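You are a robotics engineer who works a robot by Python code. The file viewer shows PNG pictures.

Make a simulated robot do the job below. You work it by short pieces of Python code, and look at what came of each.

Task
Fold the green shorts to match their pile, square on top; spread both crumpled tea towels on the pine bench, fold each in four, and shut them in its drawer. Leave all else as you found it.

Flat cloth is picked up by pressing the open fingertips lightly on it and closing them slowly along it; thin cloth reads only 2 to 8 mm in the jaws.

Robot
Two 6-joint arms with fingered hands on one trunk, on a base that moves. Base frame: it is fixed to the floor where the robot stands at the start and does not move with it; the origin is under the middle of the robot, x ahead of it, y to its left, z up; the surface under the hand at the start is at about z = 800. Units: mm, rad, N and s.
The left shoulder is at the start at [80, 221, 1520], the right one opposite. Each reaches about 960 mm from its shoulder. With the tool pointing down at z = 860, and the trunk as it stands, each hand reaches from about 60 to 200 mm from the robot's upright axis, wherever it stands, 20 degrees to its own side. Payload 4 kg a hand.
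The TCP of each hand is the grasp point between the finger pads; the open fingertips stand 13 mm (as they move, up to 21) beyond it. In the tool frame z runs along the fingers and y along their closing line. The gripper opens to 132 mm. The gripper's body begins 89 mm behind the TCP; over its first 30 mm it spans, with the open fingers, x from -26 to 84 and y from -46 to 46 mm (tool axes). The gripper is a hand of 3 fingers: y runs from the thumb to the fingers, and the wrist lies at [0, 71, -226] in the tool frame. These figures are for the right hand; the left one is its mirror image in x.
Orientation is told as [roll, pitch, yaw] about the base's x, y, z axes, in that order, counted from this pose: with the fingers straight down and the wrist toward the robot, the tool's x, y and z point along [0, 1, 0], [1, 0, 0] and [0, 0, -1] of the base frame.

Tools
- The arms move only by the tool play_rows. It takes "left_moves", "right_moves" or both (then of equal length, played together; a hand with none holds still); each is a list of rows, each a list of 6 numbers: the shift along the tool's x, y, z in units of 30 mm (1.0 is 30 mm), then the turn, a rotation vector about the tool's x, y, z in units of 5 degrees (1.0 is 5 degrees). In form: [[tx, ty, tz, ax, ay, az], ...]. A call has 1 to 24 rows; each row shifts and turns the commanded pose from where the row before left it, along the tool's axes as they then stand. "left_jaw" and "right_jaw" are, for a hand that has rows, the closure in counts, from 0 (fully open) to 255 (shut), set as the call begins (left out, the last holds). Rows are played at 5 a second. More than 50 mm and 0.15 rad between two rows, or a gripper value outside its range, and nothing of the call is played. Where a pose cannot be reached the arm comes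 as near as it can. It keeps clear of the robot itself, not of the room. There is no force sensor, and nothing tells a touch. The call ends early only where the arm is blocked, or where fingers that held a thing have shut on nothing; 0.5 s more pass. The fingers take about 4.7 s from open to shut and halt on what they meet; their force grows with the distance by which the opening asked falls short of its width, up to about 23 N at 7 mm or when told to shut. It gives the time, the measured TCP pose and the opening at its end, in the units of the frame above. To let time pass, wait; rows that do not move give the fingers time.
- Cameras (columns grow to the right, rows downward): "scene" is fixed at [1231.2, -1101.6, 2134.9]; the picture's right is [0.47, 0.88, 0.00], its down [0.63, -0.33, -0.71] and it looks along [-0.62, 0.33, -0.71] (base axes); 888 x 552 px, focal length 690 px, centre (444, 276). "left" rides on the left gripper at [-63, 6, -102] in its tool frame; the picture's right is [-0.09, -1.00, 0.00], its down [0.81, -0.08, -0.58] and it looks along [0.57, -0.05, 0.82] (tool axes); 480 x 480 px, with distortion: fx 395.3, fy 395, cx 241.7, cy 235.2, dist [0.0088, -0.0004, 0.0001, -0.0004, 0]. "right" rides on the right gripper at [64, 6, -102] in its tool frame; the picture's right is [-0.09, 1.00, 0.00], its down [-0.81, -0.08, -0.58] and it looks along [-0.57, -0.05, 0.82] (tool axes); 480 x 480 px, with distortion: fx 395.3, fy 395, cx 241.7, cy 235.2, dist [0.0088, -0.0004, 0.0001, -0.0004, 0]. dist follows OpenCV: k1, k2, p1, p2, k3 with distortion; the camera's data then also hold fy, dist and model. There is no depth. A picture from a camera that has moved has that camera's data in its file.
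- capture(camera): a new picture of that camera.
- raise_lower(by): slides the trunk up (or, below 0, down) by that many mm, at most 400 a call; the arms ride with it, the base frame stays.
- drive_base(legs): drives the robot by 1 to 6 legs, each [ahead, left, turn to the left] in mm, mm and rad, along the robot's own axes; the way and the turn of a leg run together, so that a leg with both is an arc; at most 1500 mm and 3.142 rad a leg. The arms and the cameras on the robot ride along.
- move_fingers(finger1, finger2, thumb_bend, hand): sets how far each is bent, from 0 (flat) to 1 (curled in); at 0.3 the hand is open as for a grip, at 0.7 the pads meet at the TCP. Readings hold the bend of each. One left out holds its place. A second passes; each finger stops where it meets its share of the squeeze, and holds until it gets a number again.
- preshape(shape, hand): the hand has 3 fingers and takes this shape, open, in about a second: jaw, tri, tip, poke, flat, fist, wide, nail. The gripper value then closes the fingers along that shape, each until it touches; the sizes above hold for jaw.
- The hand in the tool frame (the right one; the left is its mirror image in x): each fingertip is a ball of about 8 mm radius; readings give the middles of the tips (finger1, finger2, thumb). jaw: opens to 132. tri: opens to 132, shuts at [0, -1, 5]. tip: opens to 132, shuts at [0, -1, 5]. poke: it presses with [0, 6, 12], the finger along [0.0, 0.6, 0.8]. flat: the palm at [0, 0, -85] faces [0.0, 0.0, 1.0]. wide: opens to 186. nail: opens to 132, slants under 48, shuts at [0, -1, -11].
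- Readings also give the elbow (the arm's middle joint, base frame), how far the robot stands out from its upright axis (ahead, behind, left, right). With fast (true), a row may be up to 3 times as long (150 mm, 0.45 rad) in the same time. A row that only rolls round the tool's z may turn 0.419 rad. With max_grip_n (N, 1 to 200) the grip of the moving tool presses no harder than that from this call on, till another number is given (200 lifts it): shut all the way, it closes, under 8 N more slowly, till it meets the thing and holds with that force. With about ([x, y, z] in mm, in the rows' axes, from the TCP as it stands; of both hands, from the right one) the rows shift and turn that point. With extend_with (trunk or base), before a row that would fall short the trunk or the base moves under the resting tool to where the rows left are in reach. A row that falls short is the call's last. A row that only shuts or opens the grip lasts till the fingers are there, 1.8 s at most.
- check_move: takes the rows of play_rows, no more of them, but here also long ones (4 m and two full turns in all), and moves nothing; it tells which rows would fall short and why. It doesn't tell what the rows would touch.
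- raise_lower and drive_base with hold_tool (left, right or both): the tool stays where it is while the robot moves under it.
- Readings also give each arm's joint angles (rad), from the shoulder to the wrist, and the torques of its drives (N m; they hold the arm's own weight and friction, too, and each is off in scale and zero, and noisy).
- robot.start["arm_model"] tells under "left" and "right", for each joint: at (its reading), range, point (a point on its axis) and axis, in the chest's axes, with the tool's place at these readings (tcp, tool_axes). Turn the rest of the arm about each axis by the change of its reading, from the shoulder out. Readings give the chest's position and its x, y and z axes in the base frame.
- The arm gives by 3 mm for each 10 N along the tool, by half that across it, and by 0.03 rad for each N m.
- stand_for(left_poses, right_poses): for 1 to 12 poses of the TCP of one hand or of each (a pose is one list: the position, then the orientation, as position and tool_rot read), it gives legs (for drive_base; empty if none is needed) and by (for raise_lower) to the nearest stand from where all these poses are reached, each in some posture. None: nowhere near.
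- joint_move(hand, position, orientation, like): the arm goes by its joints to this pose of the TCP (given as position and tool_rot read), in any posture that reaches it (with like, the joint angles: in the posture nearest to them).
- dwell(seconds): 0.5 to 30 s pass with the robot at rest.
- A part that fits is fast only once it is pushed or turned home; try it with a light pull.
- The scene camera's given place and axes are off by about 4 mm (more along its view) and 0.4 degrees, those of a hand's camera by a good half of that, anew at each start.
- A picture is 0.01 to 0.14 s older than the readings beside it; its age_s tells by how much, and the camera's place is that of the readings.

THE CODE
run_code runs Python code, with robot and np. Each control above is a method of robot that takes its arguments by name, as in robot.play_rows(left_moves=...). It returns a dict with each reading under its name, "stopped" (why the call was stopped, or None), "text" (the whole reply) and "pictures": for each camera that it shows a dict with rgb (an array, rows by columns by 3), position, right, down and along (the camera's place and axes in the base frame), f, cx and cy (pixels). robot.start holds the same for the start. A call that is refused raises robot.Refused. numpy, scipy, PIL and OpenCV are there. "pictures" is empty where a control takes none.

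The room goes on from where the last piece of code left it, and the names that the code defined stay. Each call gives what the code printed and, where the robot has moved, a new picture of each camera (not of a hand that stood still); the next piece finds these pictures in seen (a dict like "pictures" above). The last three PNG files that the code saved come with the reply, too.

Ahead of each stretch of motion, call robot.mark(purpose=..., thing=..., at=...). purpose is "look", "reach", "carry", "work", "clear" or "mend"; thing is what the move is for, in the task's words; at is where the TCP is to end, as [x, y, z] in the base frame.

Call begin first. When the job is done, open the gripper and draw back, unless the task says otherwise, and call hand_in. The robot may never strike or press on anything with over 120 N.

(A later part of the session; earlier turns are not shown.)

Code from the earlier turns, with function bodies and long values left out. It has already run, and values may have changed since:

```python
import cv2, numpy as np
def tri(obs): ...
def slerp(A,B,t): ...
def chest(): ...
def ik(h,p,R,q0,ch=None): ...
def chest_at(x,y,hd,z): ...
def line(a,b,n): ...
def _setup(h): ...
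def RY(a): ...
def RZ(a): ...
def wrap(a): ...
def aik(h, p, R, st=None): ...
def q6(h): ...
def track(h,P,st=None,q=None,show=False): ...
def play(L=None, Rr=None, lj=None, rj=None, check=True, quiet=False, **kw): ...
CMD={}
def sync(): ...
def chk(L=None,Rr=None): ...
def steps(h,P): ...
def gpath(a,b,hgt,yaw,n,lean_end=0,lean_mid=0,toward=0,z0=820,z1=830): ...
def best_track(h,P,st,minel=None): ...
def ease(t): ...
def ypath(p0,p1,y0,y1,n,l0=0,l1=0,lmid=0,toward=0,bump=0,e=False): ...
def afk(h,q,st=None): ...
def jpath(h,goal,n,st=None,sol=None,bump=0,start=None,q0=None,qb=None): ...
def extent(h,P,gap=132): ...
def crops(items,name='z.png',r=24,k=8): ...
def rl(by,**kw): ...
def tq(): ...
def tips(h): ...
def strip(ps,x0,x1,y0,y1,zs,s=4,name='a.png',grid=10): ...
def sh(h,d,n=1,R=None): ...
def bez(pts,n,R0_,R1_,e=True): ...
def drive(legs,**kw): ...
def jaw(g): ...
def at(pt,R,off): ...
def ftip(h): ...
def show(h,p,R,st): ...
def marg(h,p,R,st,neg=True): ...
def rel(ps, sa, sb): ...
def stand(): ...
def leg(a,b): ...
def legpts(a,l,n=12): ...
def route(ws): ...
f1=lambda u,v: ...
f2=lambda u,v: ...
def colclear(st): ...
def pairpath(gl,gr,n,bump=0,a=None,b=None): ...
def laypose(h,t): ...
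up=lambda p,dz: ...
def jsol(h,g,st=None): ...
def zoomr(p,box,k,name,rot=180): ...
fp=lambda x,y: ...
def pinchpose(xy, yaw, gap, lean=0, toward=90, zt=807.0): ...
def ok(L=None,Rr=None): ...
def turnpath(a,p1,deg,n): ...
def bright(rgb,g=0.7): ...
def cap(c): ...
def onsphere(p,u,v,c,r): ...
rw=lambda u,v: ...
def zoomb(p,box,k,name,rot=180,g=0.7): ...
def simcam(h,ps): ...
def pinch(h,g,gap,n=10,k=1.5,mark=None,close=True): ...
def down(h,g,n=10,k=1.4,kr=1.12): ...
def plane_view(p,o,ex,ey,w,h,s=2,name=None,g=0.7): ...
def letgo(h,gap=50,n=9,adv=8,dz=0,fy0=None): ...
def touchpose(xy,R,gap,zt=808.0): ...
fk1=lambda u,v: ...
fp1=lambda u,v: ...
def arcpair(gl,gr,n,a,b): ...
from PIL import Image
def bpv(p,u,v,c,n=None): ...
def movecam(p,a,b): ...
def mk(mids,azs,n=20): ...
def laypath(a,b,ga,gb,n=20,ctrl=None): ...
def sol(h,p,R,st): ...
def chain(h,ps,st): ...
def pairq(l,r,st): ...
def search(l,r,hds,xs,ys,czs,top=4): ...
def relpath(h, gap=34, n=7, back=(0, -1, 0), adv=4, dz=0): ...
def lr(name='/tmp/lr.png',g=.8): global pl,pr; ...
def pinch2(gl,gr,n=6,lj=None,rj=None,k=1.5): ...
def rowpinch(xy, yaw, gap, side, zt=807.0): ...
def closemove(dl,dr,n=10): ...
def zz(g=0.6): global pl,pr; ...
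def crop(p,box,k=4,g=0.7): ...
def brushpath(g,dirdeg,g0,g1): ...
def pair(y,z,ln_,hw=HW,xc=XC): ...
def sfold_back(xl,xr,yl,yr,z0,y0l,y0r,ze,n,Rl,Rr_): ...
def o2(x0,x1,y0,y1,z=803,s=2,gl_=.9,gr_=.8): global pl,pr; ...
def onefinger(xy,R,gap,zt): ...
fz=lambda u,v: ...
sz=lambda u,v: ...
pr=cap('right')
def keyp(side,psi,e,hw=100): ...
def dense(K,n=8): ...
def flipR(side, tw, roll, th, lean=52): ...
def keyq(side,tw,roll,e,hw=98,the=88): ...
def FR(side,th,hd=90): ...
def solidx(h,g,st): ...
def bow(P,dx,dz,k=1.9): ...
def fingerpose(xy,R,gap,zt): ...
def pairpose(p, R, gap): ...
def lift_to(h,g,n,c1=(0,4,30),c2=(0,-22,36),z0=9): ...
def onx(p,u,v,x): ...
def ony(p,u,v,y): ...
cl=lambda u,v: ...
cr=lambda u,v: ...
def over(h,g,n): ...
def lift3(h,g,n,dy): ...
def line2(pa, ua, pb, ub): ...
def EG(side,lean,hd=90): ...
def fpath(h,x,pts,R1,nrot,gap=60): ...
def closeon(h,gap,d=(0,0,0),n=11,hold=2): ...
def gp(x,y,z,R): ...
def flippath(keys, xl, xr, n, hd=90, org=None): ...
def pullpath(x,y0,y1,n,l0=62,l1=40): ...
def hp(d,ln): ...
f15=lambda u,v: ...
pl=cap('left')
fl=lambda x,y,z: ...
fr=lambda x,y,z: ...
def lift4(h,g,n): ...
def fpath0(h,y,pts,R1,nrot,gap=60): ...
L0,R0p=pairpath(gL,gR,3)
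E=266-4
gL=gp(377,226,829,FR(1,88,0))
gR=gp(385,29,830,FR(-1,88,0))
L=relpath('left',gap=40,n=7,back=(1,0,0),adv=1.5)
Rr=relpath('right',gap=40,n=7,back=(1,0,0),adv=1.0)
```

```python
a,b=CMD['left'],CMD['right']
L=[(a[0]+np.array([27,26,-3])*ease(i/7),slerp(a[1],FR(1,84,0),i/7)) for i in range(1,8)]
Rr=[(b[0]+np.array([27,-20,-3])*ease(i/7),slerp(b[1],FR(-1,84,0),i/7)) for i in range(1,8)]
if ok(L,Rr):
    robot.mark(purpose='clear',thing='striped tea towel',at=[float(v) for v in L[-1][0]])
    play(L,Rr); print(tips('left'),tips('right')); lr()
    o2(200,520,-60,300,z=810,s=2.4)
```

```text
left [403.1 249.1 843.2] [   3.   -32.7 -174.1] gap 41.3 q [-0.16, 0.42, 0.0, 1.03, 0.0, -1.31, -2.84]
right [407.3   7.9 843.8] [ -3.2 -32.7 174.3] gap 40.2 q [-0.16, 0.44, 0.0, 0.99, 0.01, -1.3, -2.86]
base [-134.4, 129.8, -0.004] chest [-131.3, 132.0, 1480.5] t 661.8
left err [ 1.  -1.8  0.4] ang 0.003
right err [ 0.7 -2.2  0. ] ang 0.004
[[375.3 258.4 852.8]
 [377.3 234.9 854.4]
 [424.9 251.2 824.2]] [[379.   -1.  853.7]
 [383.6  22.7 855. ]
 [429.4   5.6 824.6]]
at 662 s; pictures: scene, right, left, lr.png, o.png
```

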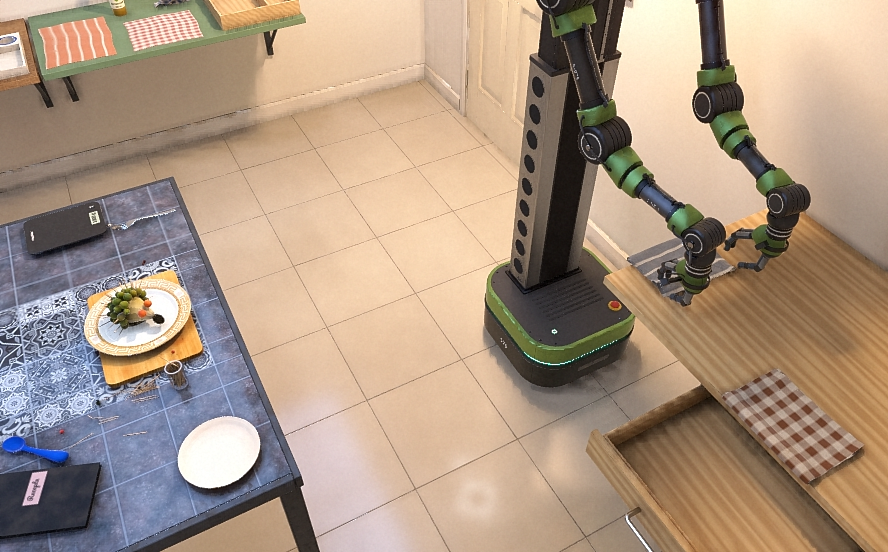

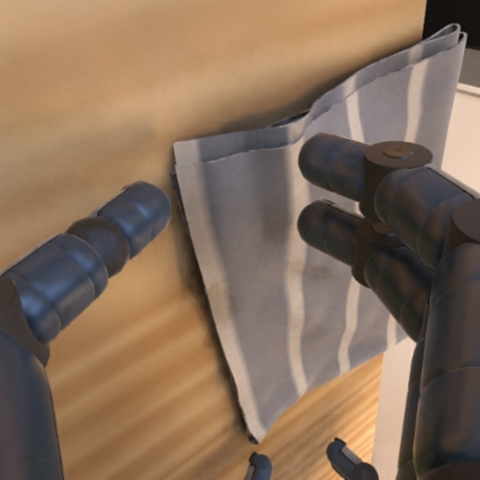

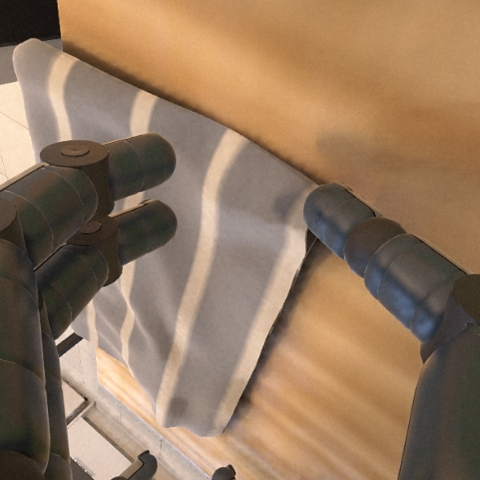

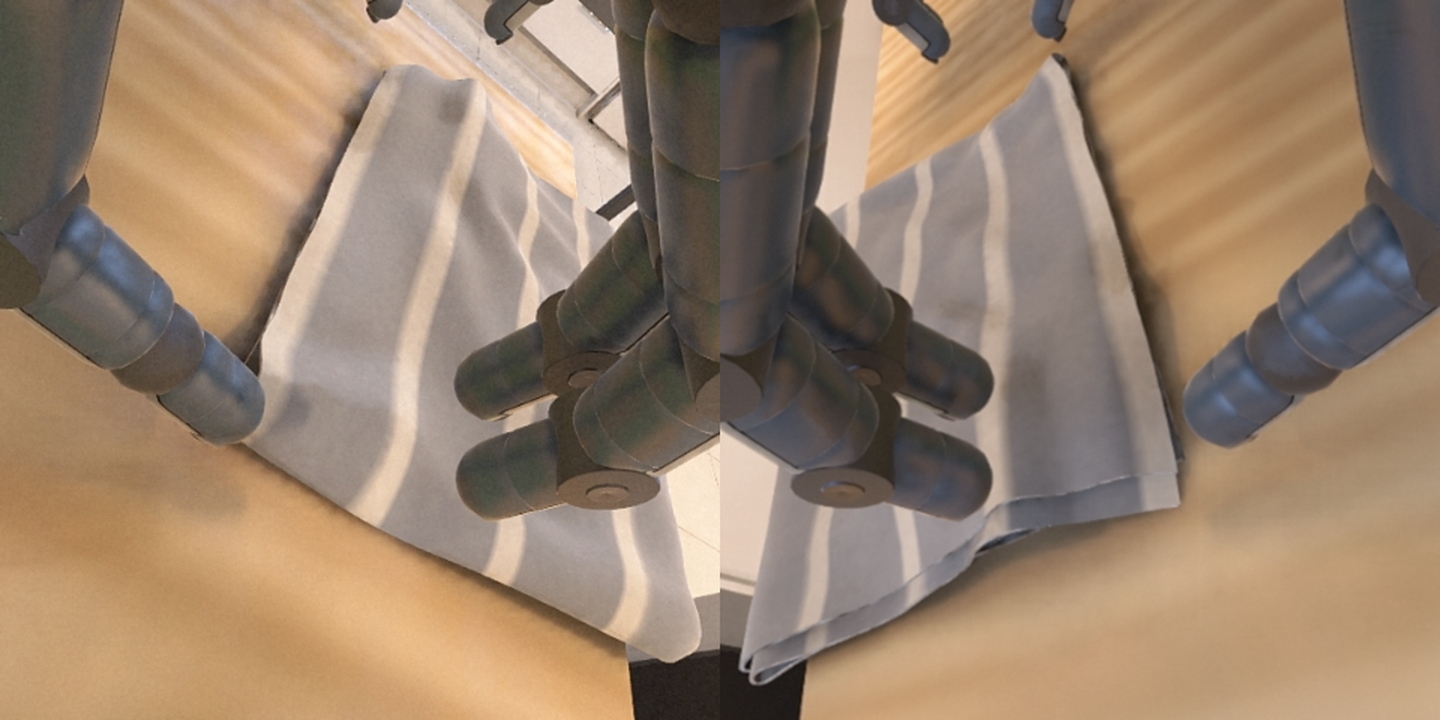

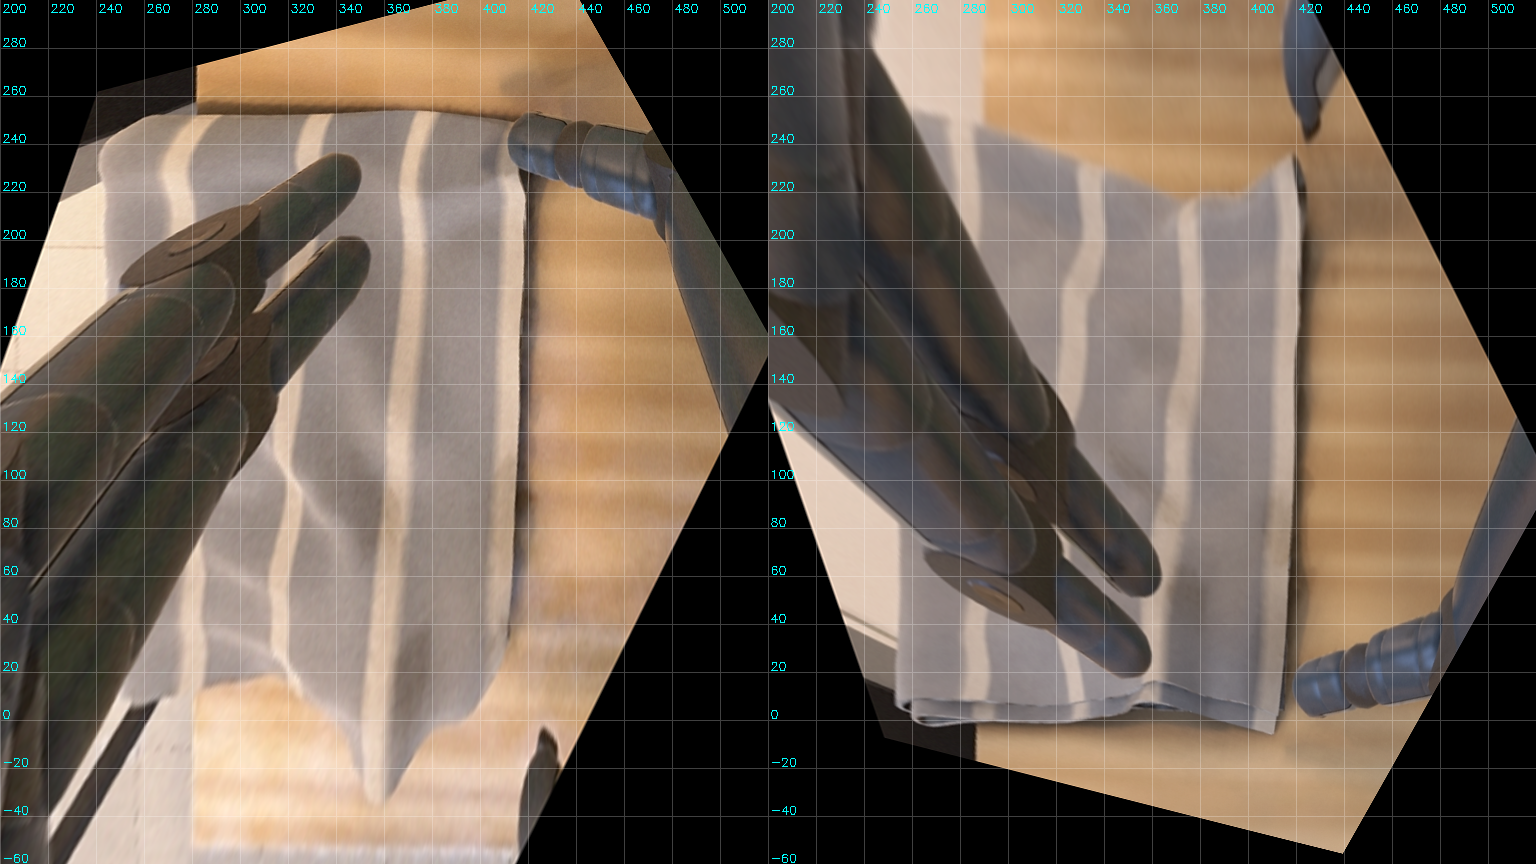

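```python
aL=pairpose((205,219,776),EG(1,60,0),60); aR=pairpose((205,30,776),EG(-1,60,0),60)
def swing(h,g,n=20):
    a=CMD[h]; P=bez([a[0],a[0]+[0,0,75],g[0]+[0,0,130],g[0]],n,a[1],g[1])
    return [(p,slerp(a[1],g[1],np.clip((i-1)/(n-4),0,1))) for i,(p,R) in enumerate(P)]
L=swing('left',aL); Rr=swing('right',aR)
print([ (R@np.array([0,37.5,5.4])+p)[[0,2]].round().tolist() for p,R in L]); print([ (R@np.array([0,-38.5,5.4])+p)[[0,2]].round().tolist() for p,R in L])
print(steps('left',L),track('left',L),track('right',Rr))
if ok(L,Rr):
    robot.mark(purpose='reach',thing='folded striped tea towel',at=[float(v) for v in aL[0]])
    play(L,Rr,lj=jaw(60),rj=jaw(60)); print(tips('left'),tips('right')); lr()
    ps=cap('scene'); Image.fromarray(crop(ps,(590,190,770,330),k=6,g=0.8)).save('/tmp/z2.png')
```

```text
[[367.0, 866.0], [365.0, 875.0], [358.0, 881.0], [349.0, 886.0], [338.0, 891.0], [325.0, 894.0], [310.0, 896.0], [295.0, 896.0], [279.0, 893.0], [263.0, 889.0], [248.0, 882.0], [234.0, 873.0], [223.0, 861.0], [214.0, 848.0], [208.0, 833.0], [205.0, 819.0], [205.0, 805.0], [206.0, 793.0], [205.0, 784.0], [205.0, 776.0]]
[[431.0, 825.0], [428.0, 834.0], [426.0, 846.0], [420.0, 859.0], [411.0, 871.0], [400.0, 882.0], [386.0, 891.0], [371.0, 898.0], [354.0, 904.0], [337.0, 907.0], [320.0, 907.0], [303.0, 905.0], [288.0, 900.0], [274.0, 893.0], [264.0, 885.0], [255.0, 876.0], [249.0, 867.0], [244.0, 859.0], [243.0, 849.0], [243.0, 842.0]]
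(np.float64(17.317075767356517), np.float64(0.1012526385297882)) (np.float64(0.1555166894675155), np.float64(0.28606609848463926), array([-1.3, -0.4,  1.2, -1.9, -1.5, -0.8])) (np.float64(0.14937581444957182), np.float64(0.30992438732033456), array([-1.2, -0.4,  1.2, -1.9, -1.4, -0.8]))
left [220.  217.3 811.2] [ -0.4  60.1 179.5] gap 59.9 q [-1.25, -0.35, 0.0, 1.21, -1.91, -1.46, -0.81]
right [218.8  27.9 811.2] [ -0.2  60.  179.9] gap 59.4 q [-1.21, -0.38, 0.0, 1.23, -1.95, -1.42, -0.78]
base [-134.4, 129.8, -0.004] chest [-135.0, 131.9, 1480.5] t 666.8
left err [ 0.9 -1.7  0. ] ang 0.005
right err [-0.3 -2.1  0. ] ang 0.003
[[205.3 229.6 775.4]
 [205.3 206.2 775.8]
 [243.1 217.  842.8]] [[204.6  15.  776.3]
 [204.4  39.8 776.6]
 [242.3  27.9 842.5]]
at 667 s; pictures: scene, right, left, lr.png, z2.png
```

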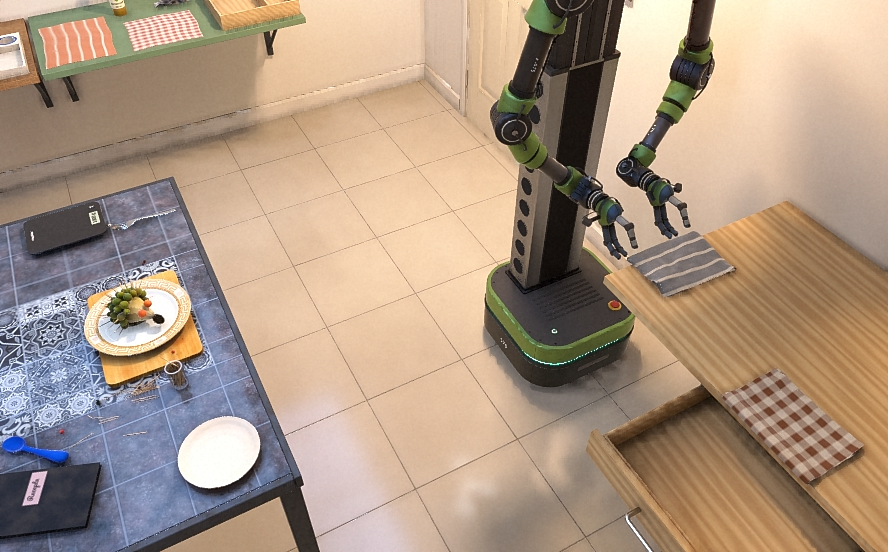

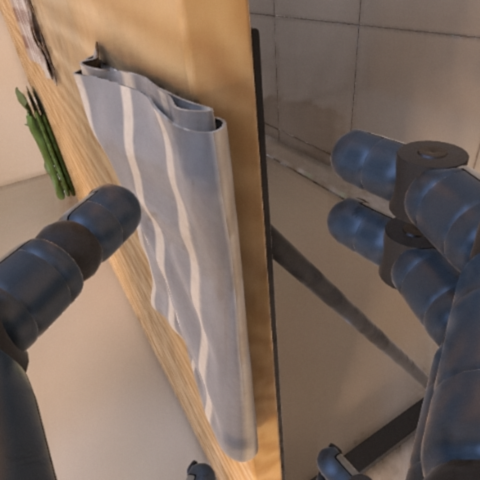

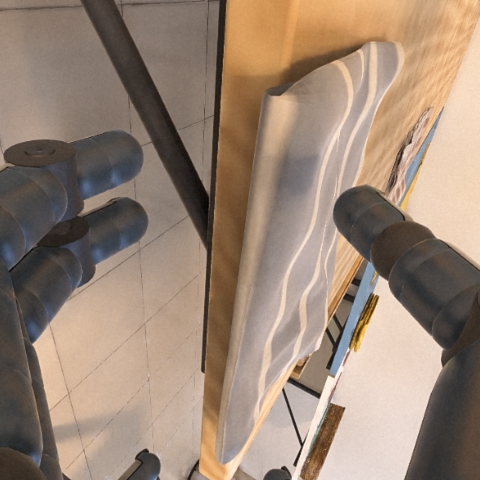

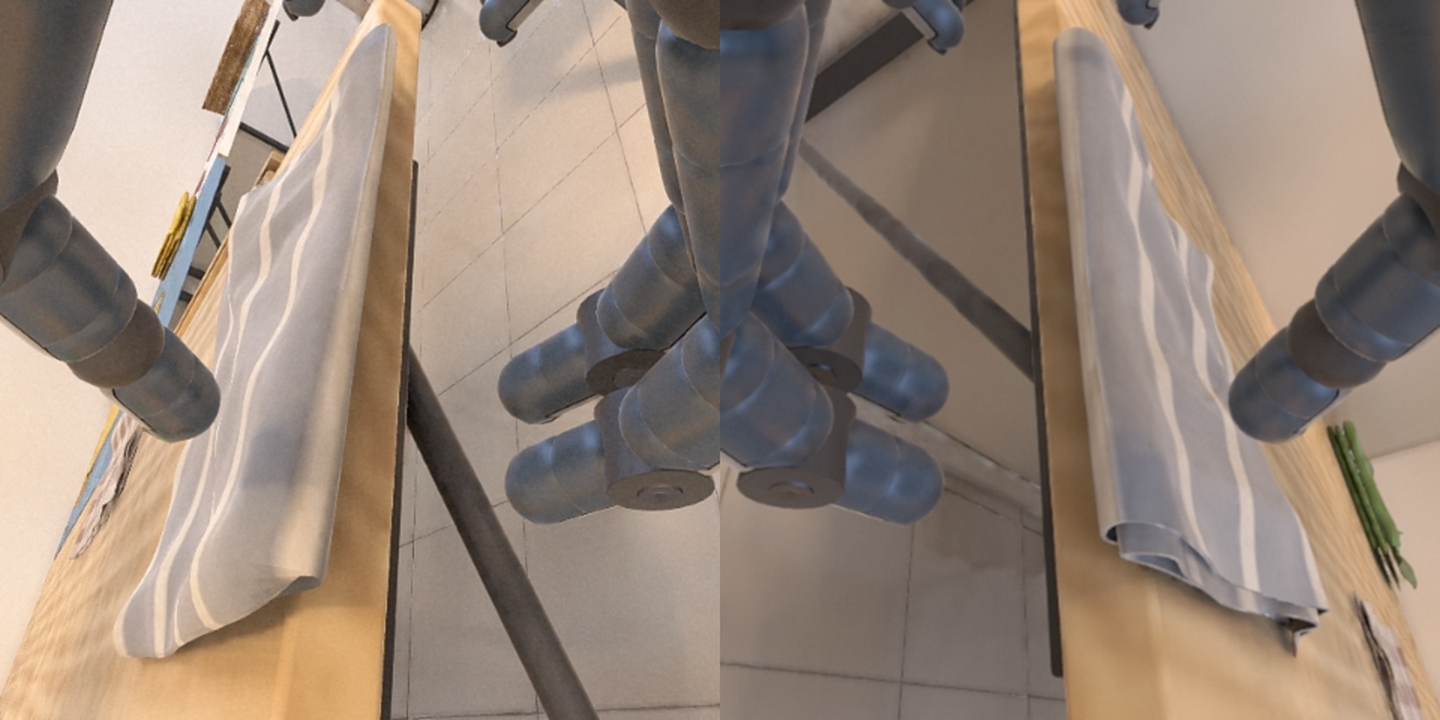

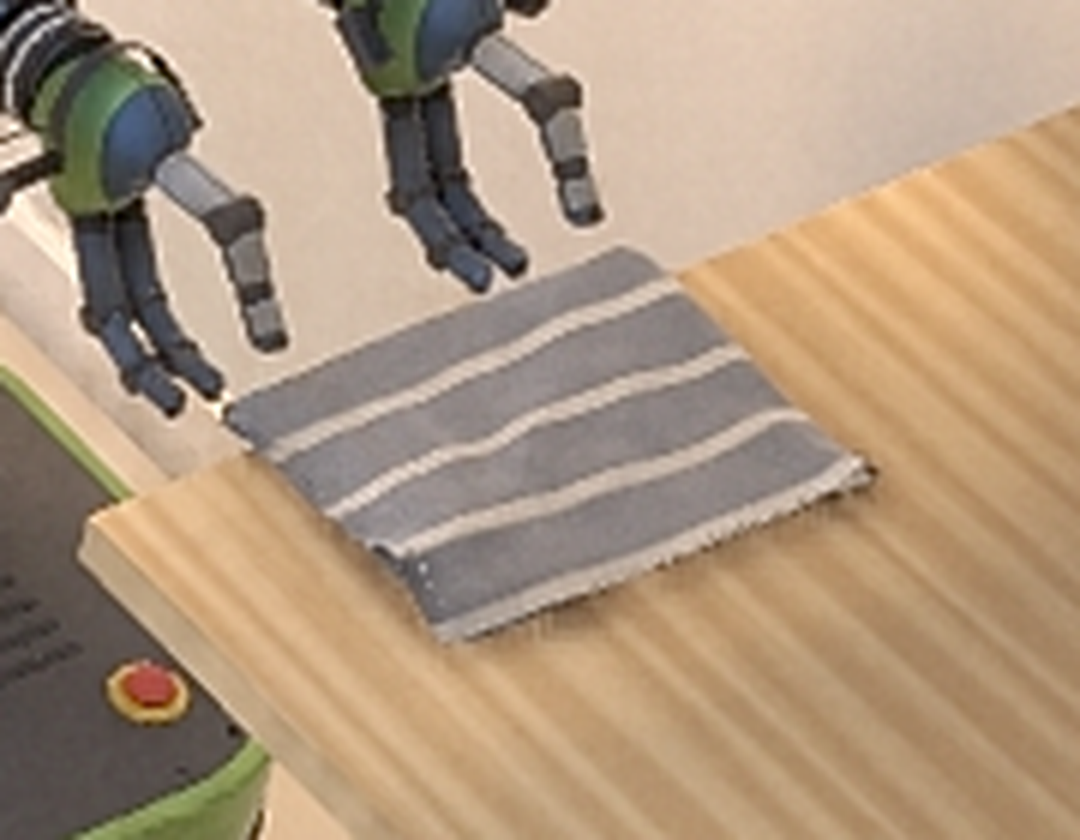

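```python
print('R end',tri([(pr,222,121),(pl,221,461)]),'inner',ony(pr,210,109,0).round())
print('L end',tri([(pl,267,91),(pr,247,459)]))
print('bottom silhouette',[ony(pr,*u,y).round().tolist() for u,y in(((227,124),8),((232,180),30))],[ony(pl,*u,y).round().tolist() for u,y in(((265,93),243),((258,140),222))])
```

```text
R end (array([244.8,   8.8, 801.8]), [3.6878341118886673, 1.8985118112557404]) inner [233.   0. 810.]
L end (array([251.6, 245.7, 804.9]), [13.00571151424882, 6.294236654214034])
bottom silhouette [[239.0, 8.0, 802.0], [242.0, 30.0, 801.0]] [[257.0, 243.0, 797.0], [265.0, 222.0, 792.0]]
at 667 s; pictures: none, as the robot has not moved
```

```python
pts=[(212,776),(226,776),(241,779),(251,785),(254.5,793),(255,801),(255.5,808),(258,811),(261,811.5)]
L=fpath0('left',222,pts,EG(1,60,0),4); Rr=fpath0('right',32,pts,EG(-1,60,0),4)
if ok(L,Rr):
    robot.mark(purpose='reach',thing='folded striped tea towel',at=[float(v) for v in L[-1][0]])
    play(L,Rr); print(tips('left'),tips('right')); lr()
```

```text
left [275.7 220.5 846.2] [ -0.5  60.1 179.5] gap 59.9 q [-0.92, -0.37, 0.0, 1.36, -2.11, -1.16, -0.82]
right [275.7  30.  845.9] [ -0.1  59.9 180. ] gap 59.4 q [-0.87, -0.39, 0.0, 1.37, -2.16, -1.12, -0.78]
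base [-134.4, 129.8, -0.004] chest [-135.0, 132.0, 1480.5] t 669.0
left err [ 0.6 -1.5 -0.5] ang 0.005
right err [ 0.6 -2.  -0.8] ang 0.003
[[261.  232.8 810.4]
 [261.  209.4 810.8]
 [298.8 220.2 877.8]] [[261.5  17.1 811.1]
 [261.3  41.9 811.3]
 [299.3  30.  877.2]]
at 669 s; pictures: scene, right, left, lr.png
```

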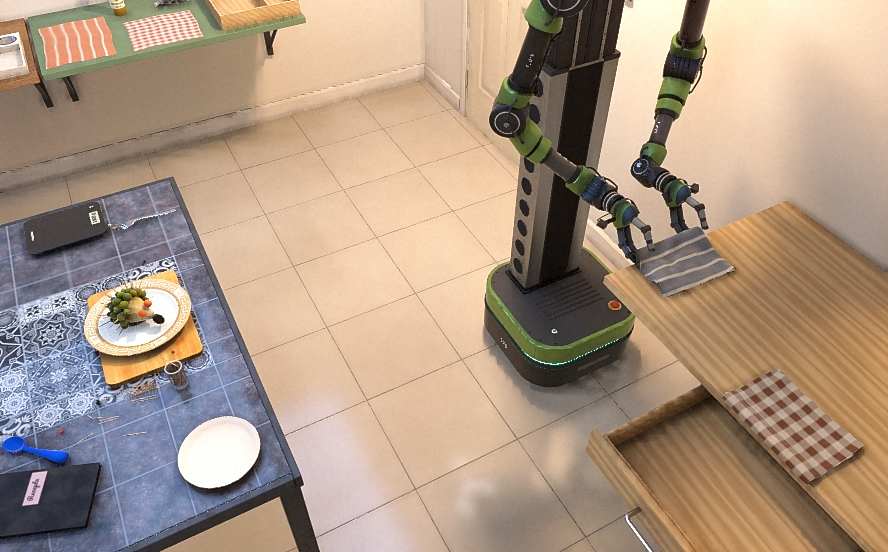

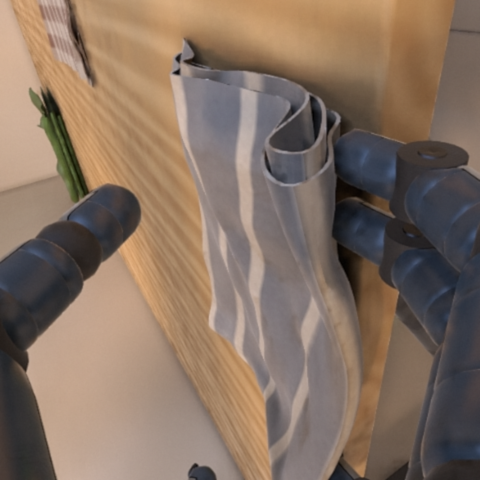

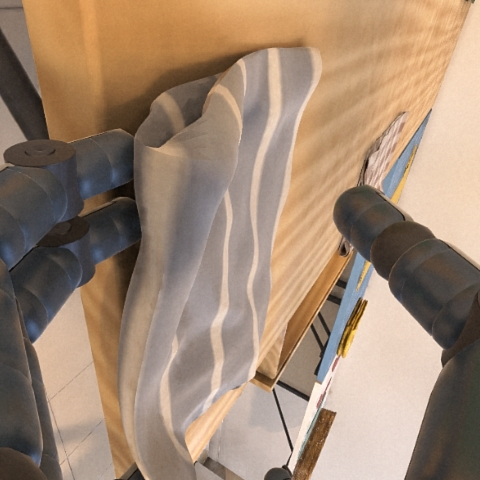

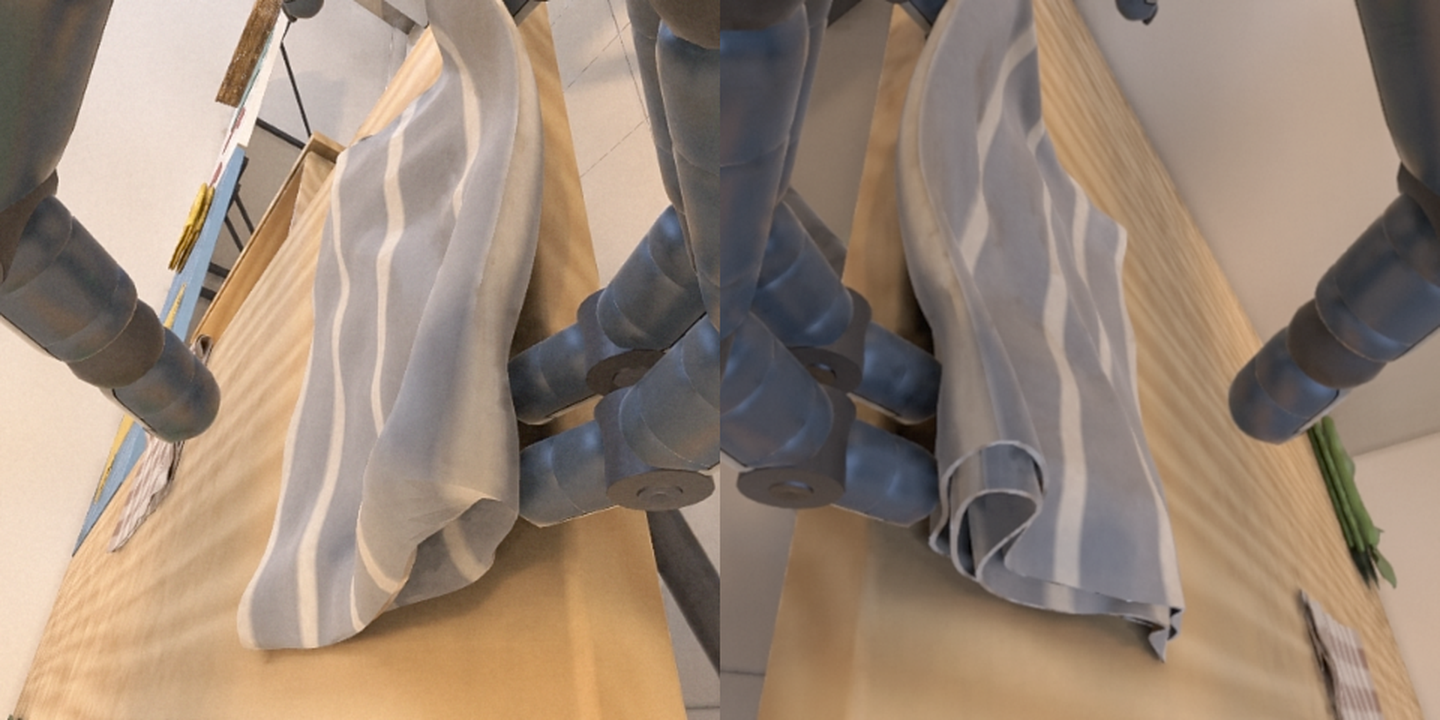

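```python
pts=[(258,811),(254,809),(251,805),(250,801),(250.5,798)]
L=fpath0('left',222,pts,EG(1,60,0),4); Rr=fpath0('right',32,pts,EG(-1,60,0),4)
robot.mark(purpose='mend',thing='folded striped tea towel',at=[float(v) for v in L[-1][0]])
play(L,Rr); print(tips('left'),tips('right')); lr()
```

```text
left [265.7 220.6 832.7] [ -0.5  60.1 179.4] gap 59.9 q [-0.97, -0.36, 0.0, 1.3, -2.09, -1.22, -0.8]
right [265.   30.4 832.9] [ -0.2  60.  180. ] gap 59.4 q [-0.92, -0.38, 0.0, 1.31, -2.13, -1.18, -0.76]
base [-134.4, 129.8, -0.004] chest [-135.0, 132.0, 1480.5] t 670.4
left err [ 1.1 -1.4 -0.5] ang 0.006
right err [ 0.4 -1.6 -0.3] ang 0.003
[[251.  232.9 796.9]
 [251.  209.5 797.3]
 [288.8 220.3 864.3]] [[250.8  17.5 798. ]
 [250.6  42.3 798.3]
 [288.5  30.4 864.2]]
at 670 s; pictures: scene, right, left, lr.png
```

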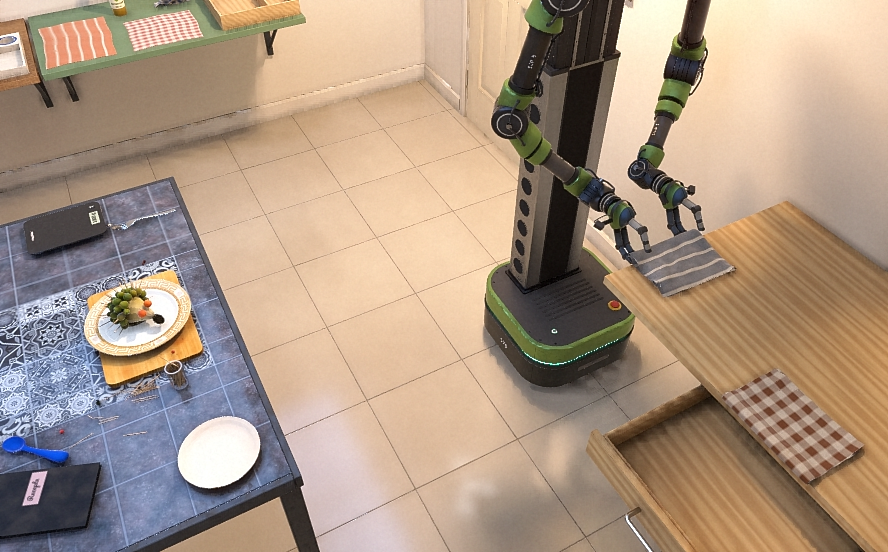

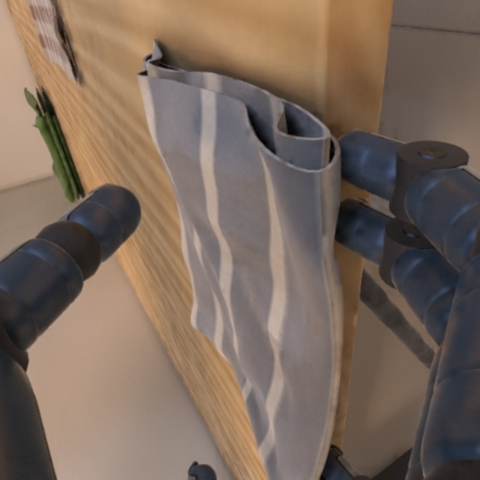

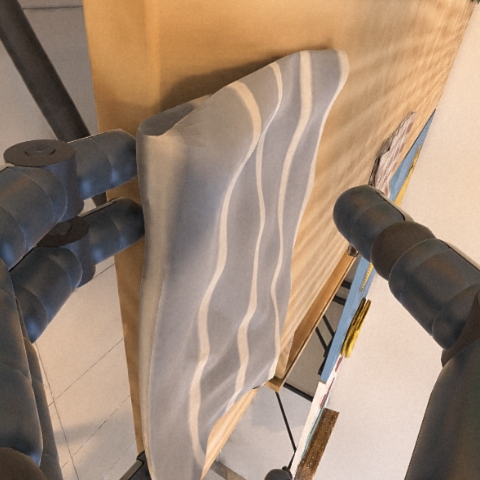

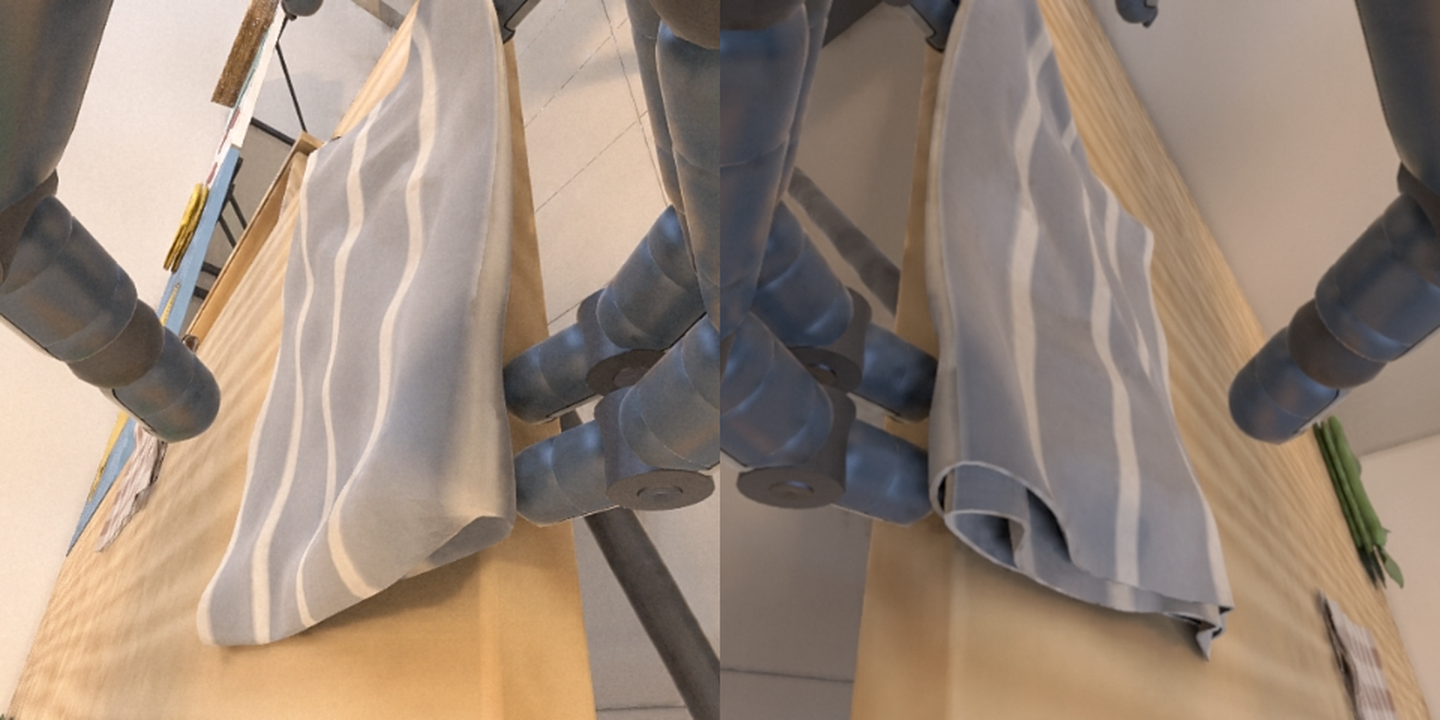

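```python
def thumbpose(p,R,gap): return np.array(p,float)-R@np.array([0,-gap/2-8.5,4.3]),R
RL,RR=EG(1,60,0),EG(-1,60,0)
tp=[(288,856),(288,845),(290,833),(291,823),(291,816),(291,812.5),(288,812.3),(283,812.3),(278,812.3),(275,812.3),(275,817),(276,824),(280,830),(286,834)]
L=[thumbpose((x,219,z),RL,60) for x,z in tp]; Rr=[thumbpose((x,34,z),RR,60) for x,z in tp]
print(track('left',L),track('right',Rr))
if ok(L,Rr):
    robot.mark(purpose='mend',thing='folded striped tea towel',at=[float(v) for v in L[-1][0]])
    play(L,Rr); print(tips('left'),tips('right')); lr()
    ps=cap('scene'); Image.fromarray(crop(ps,(590,190,770,330),k=6,g=0.8)).save('/tmp/z2.png')
```

```text
(np.float64(0.5319296349064621), np.float64(0.07259547857972515), array([-1. , -0.3,  1.1, -2.1, -1.3, -0.7])) (np.float64(0.5464352972745349), np.float64(0.07217832428701376), array([-0.9, -0.3,  1.1, -2.2, -1.2, -0.7]))
left [264.7 217.2 802.2] [ -0.4  60.1 179.5] gap 59.7 q [-0.99, -0.28, 0.0, 1.13, -2.11, -1.28, -0.71]
right [263.7  32.  801.8] [ -0.1  59.9 179.9] gap 59.7 q [-0.94, -0.31, 0.0, 1.14, -2.15, -1.24, -0.68]
base [-134.4, 129.8, -0.004] chest [-134.8, 132.0, 1480.5] t 673.7
left err [ 1.7 -1.8 -0.6] ang 0.005
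right err [ 0.7 -2.  -1. ] ang 0.002
[[250.  229.5 766.4]
 [250.  206.1 766.8]
 [287.8 216.9 833.8]] [[249.4  19.1 767. ]
 [249.3  43.9 767.2]
 [287.3  32.  833.1]]
at 674 s; pictures: scene, right, left, lr.png, z2.png
```

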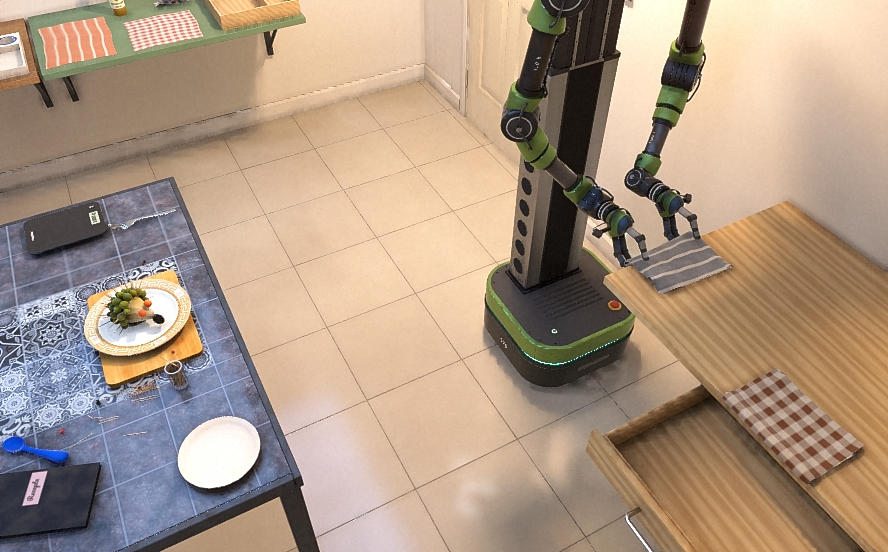

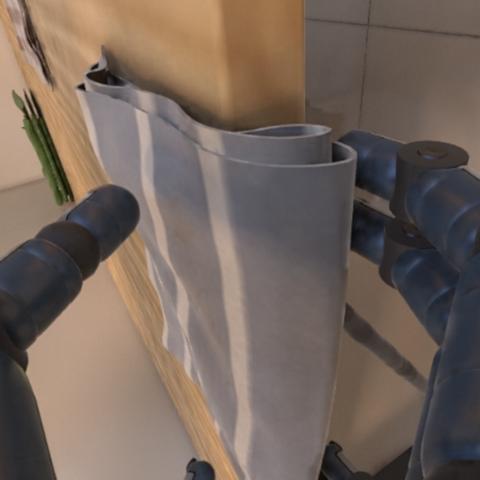

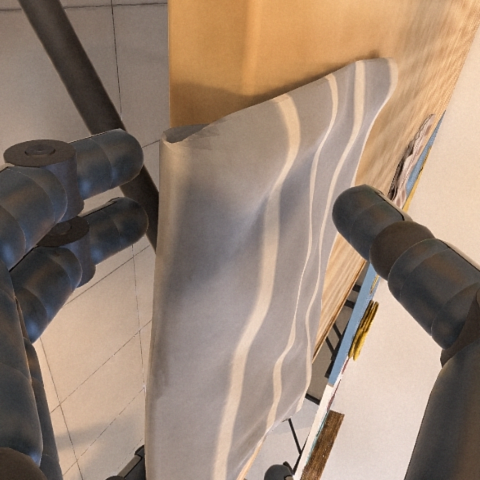

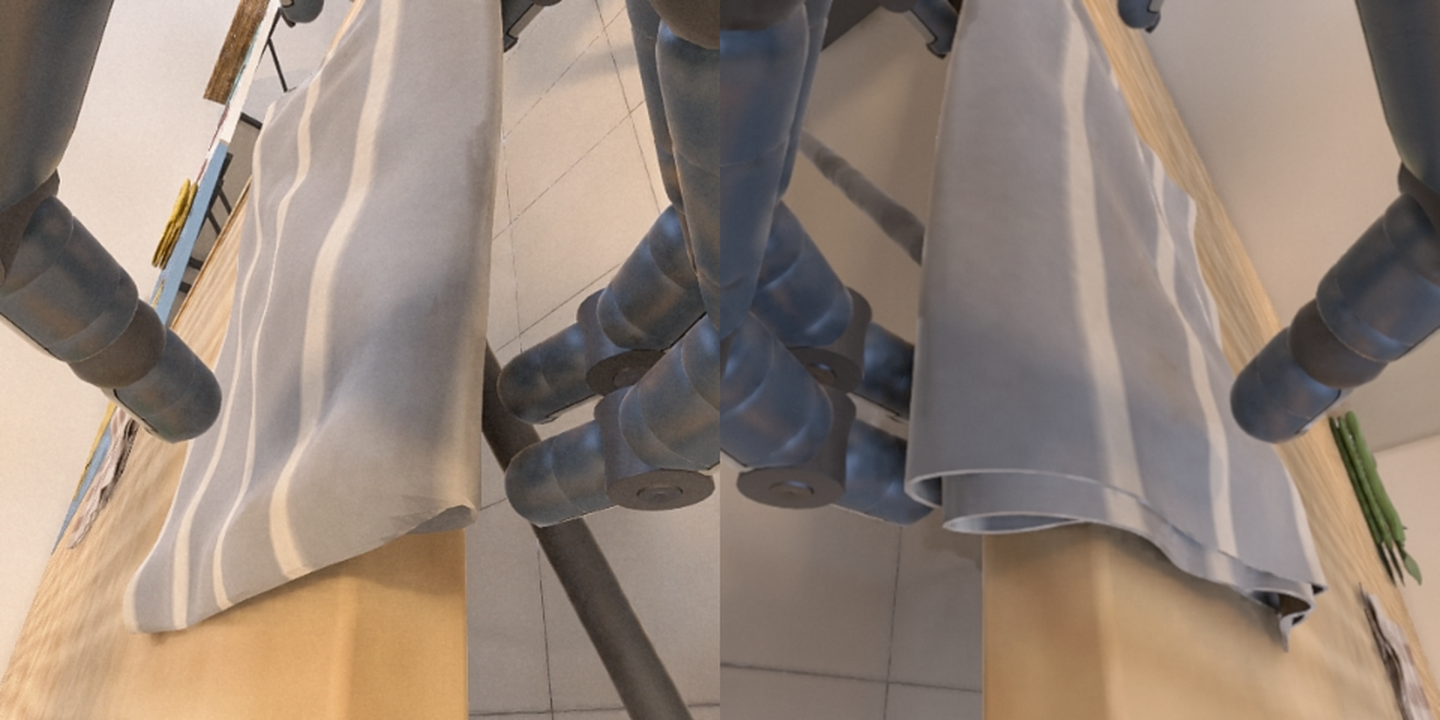

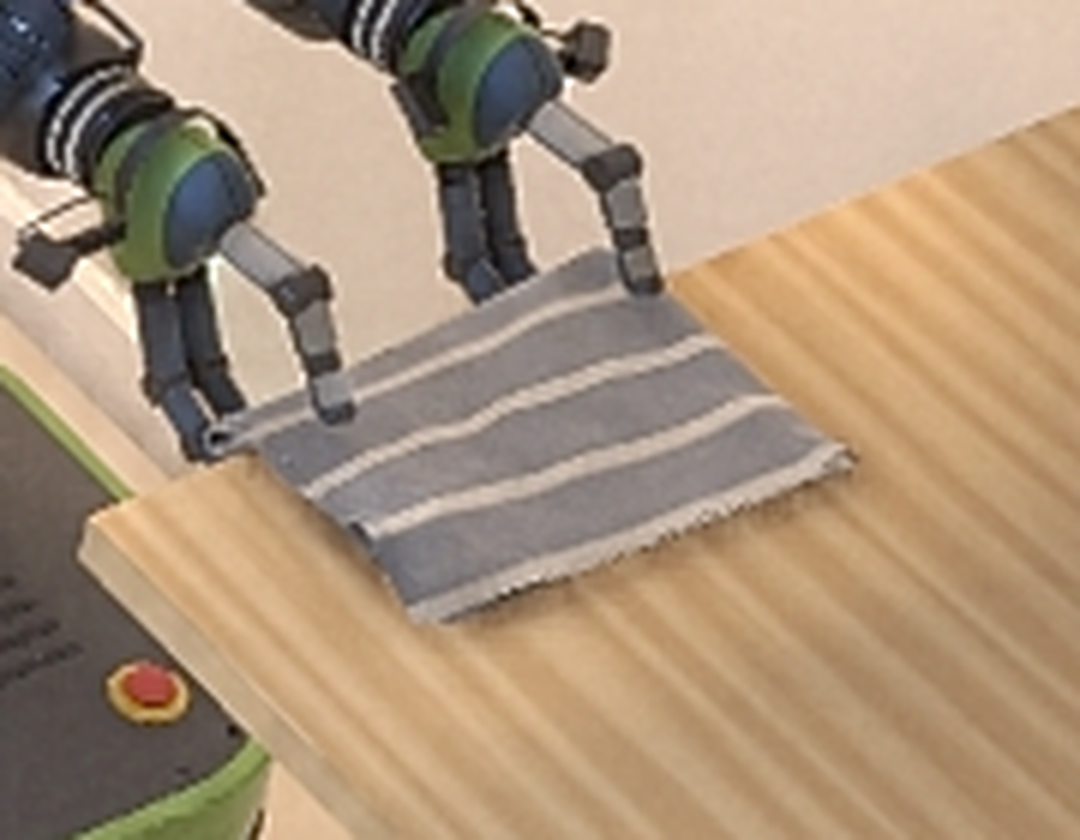

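```python
pts=[(253,768),(254.5,772),(253.5,779),(251.5,786),(250,792),(249.5,796)]
L=fpath0('left',223,pts,RL,4); Rr=fpath0('right',33,pts,RR,4)
robot.mark(purpose='reach',thing='folded striped tea towel',at=[float(v) for v in L[-1][0]])
play(L,Rr); print(tips('left'),tips('right')); lr()
```

```text
left [264.3 221.2 830.5] [ -0.5  60.1 179.4] gap 59.7 q [-0.98, -0.36, 0.0, 1.29, -2.09, -1.23, -0.79]
right [264.1  31.2 830.8] [ -0.1  59.9 179.9] gap 59.7 q [-0.93, -0.37, 0.0, 1.3, -2.13, -1.19, -0.76]
base [-134.4, 129.8, -0.004] chest [-135.1, 132.0, 1480.5] t 675.4
left err [ 0.7 -1.8 -0.7] ang 0.006
right err [ 0.5 -1.8 -0.4] ang 0.002
[[249.6 233.5 794.7]
 [249.6 210.1 795.1]
 [287.4 220.9 862.1]] [[249.8  18.3 796. ]
 [249.7  43.1 796.2]
 [287.7  31.2 862.1]]
at 676 s; pictures: scene, right, left, lr.png
```

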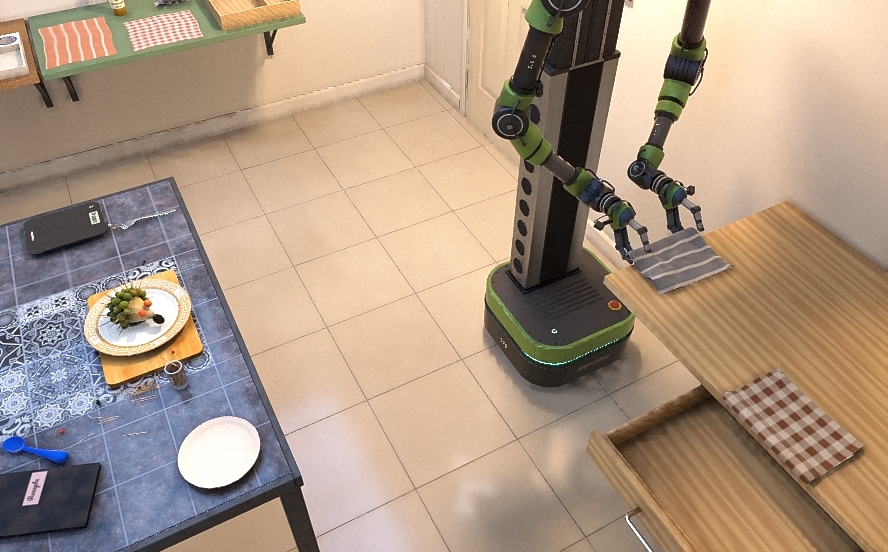

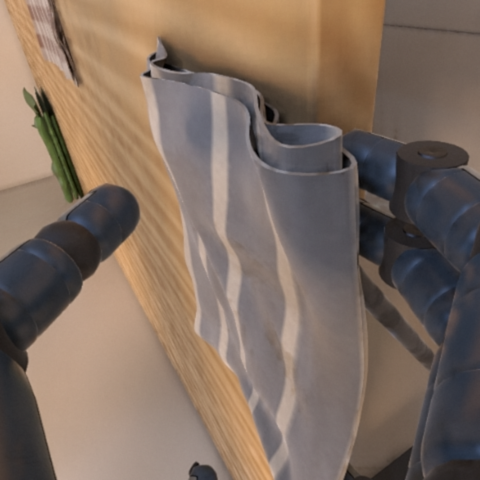

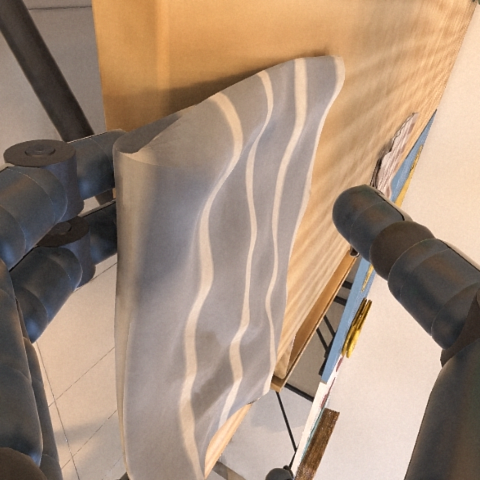

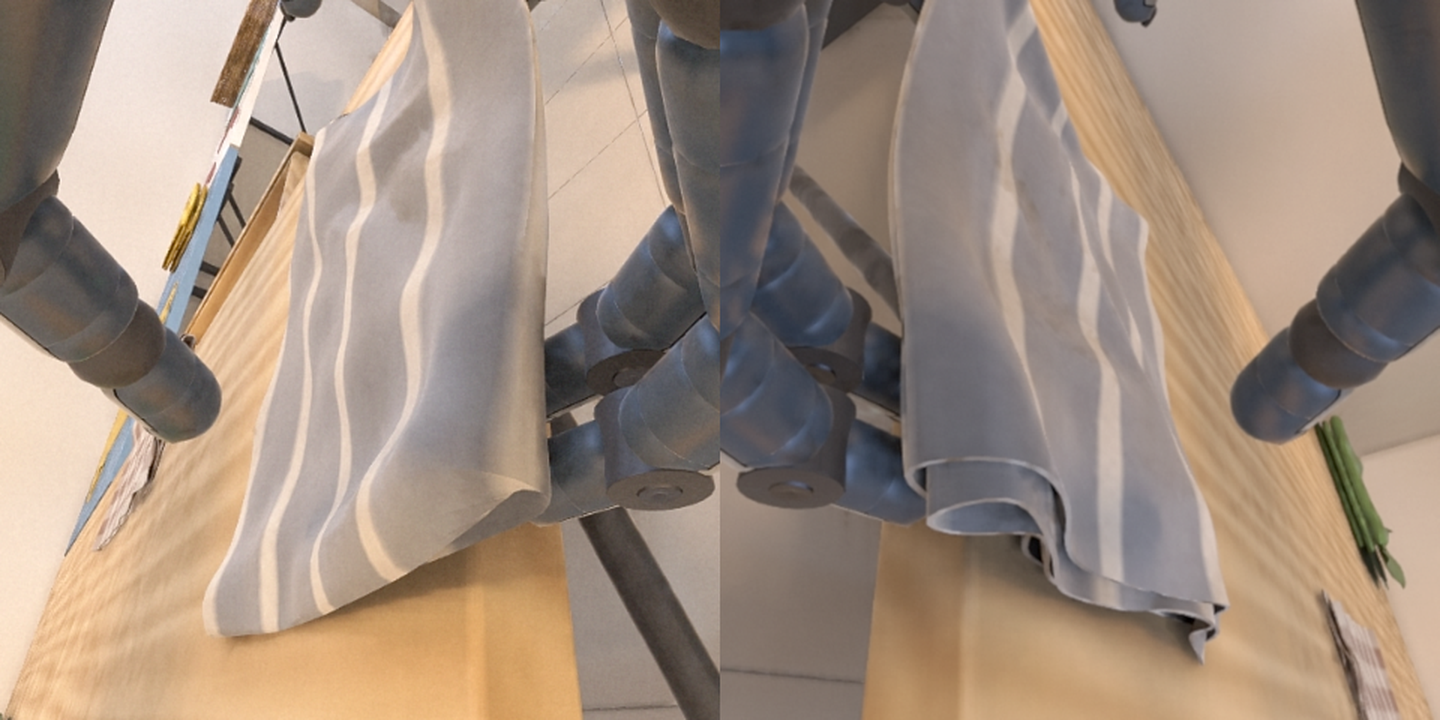

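```python
L=closeon('left',58,(-9,0,0)); Rr=closeon('right',58,(-10,0,0))
play(L,Rr,lj=255,rj=255); print(tips('left'),tips('right')); lr()
```

```text
left [241.2 221.3 805.9] [ -0.5  60.1 179.5] gap 0.0 q [-1.11, -0.33, 0.0, 1.17, -2.02, -1.36, -0.76]
right [239.4  31.2 805.9] [ -0.1  60.  180. ] gap 0.0 q [-1.08, -0.35, 0.0, 1.18, -2.05, -1.33, -0.73]
base [-134.4, 129.8, -0.004] chest [-135.1, 131.9, 1480.5] t 678.8
left err [ 1.1 -1.7 -0.2] ang 0.005
right err [ 0.3 -1.8 -0.2] ang 0.002
[[243.2 233.2 800.4]
 [244.4 209.3 800.1]
 [250.6 221.  815.2]] [[240.8  19.4 797.4]
 [241.7  43.2 798.3]
 [249.5  31.5 813.4]]
at 679 s; pictures: scene, right, left, lr.png
```

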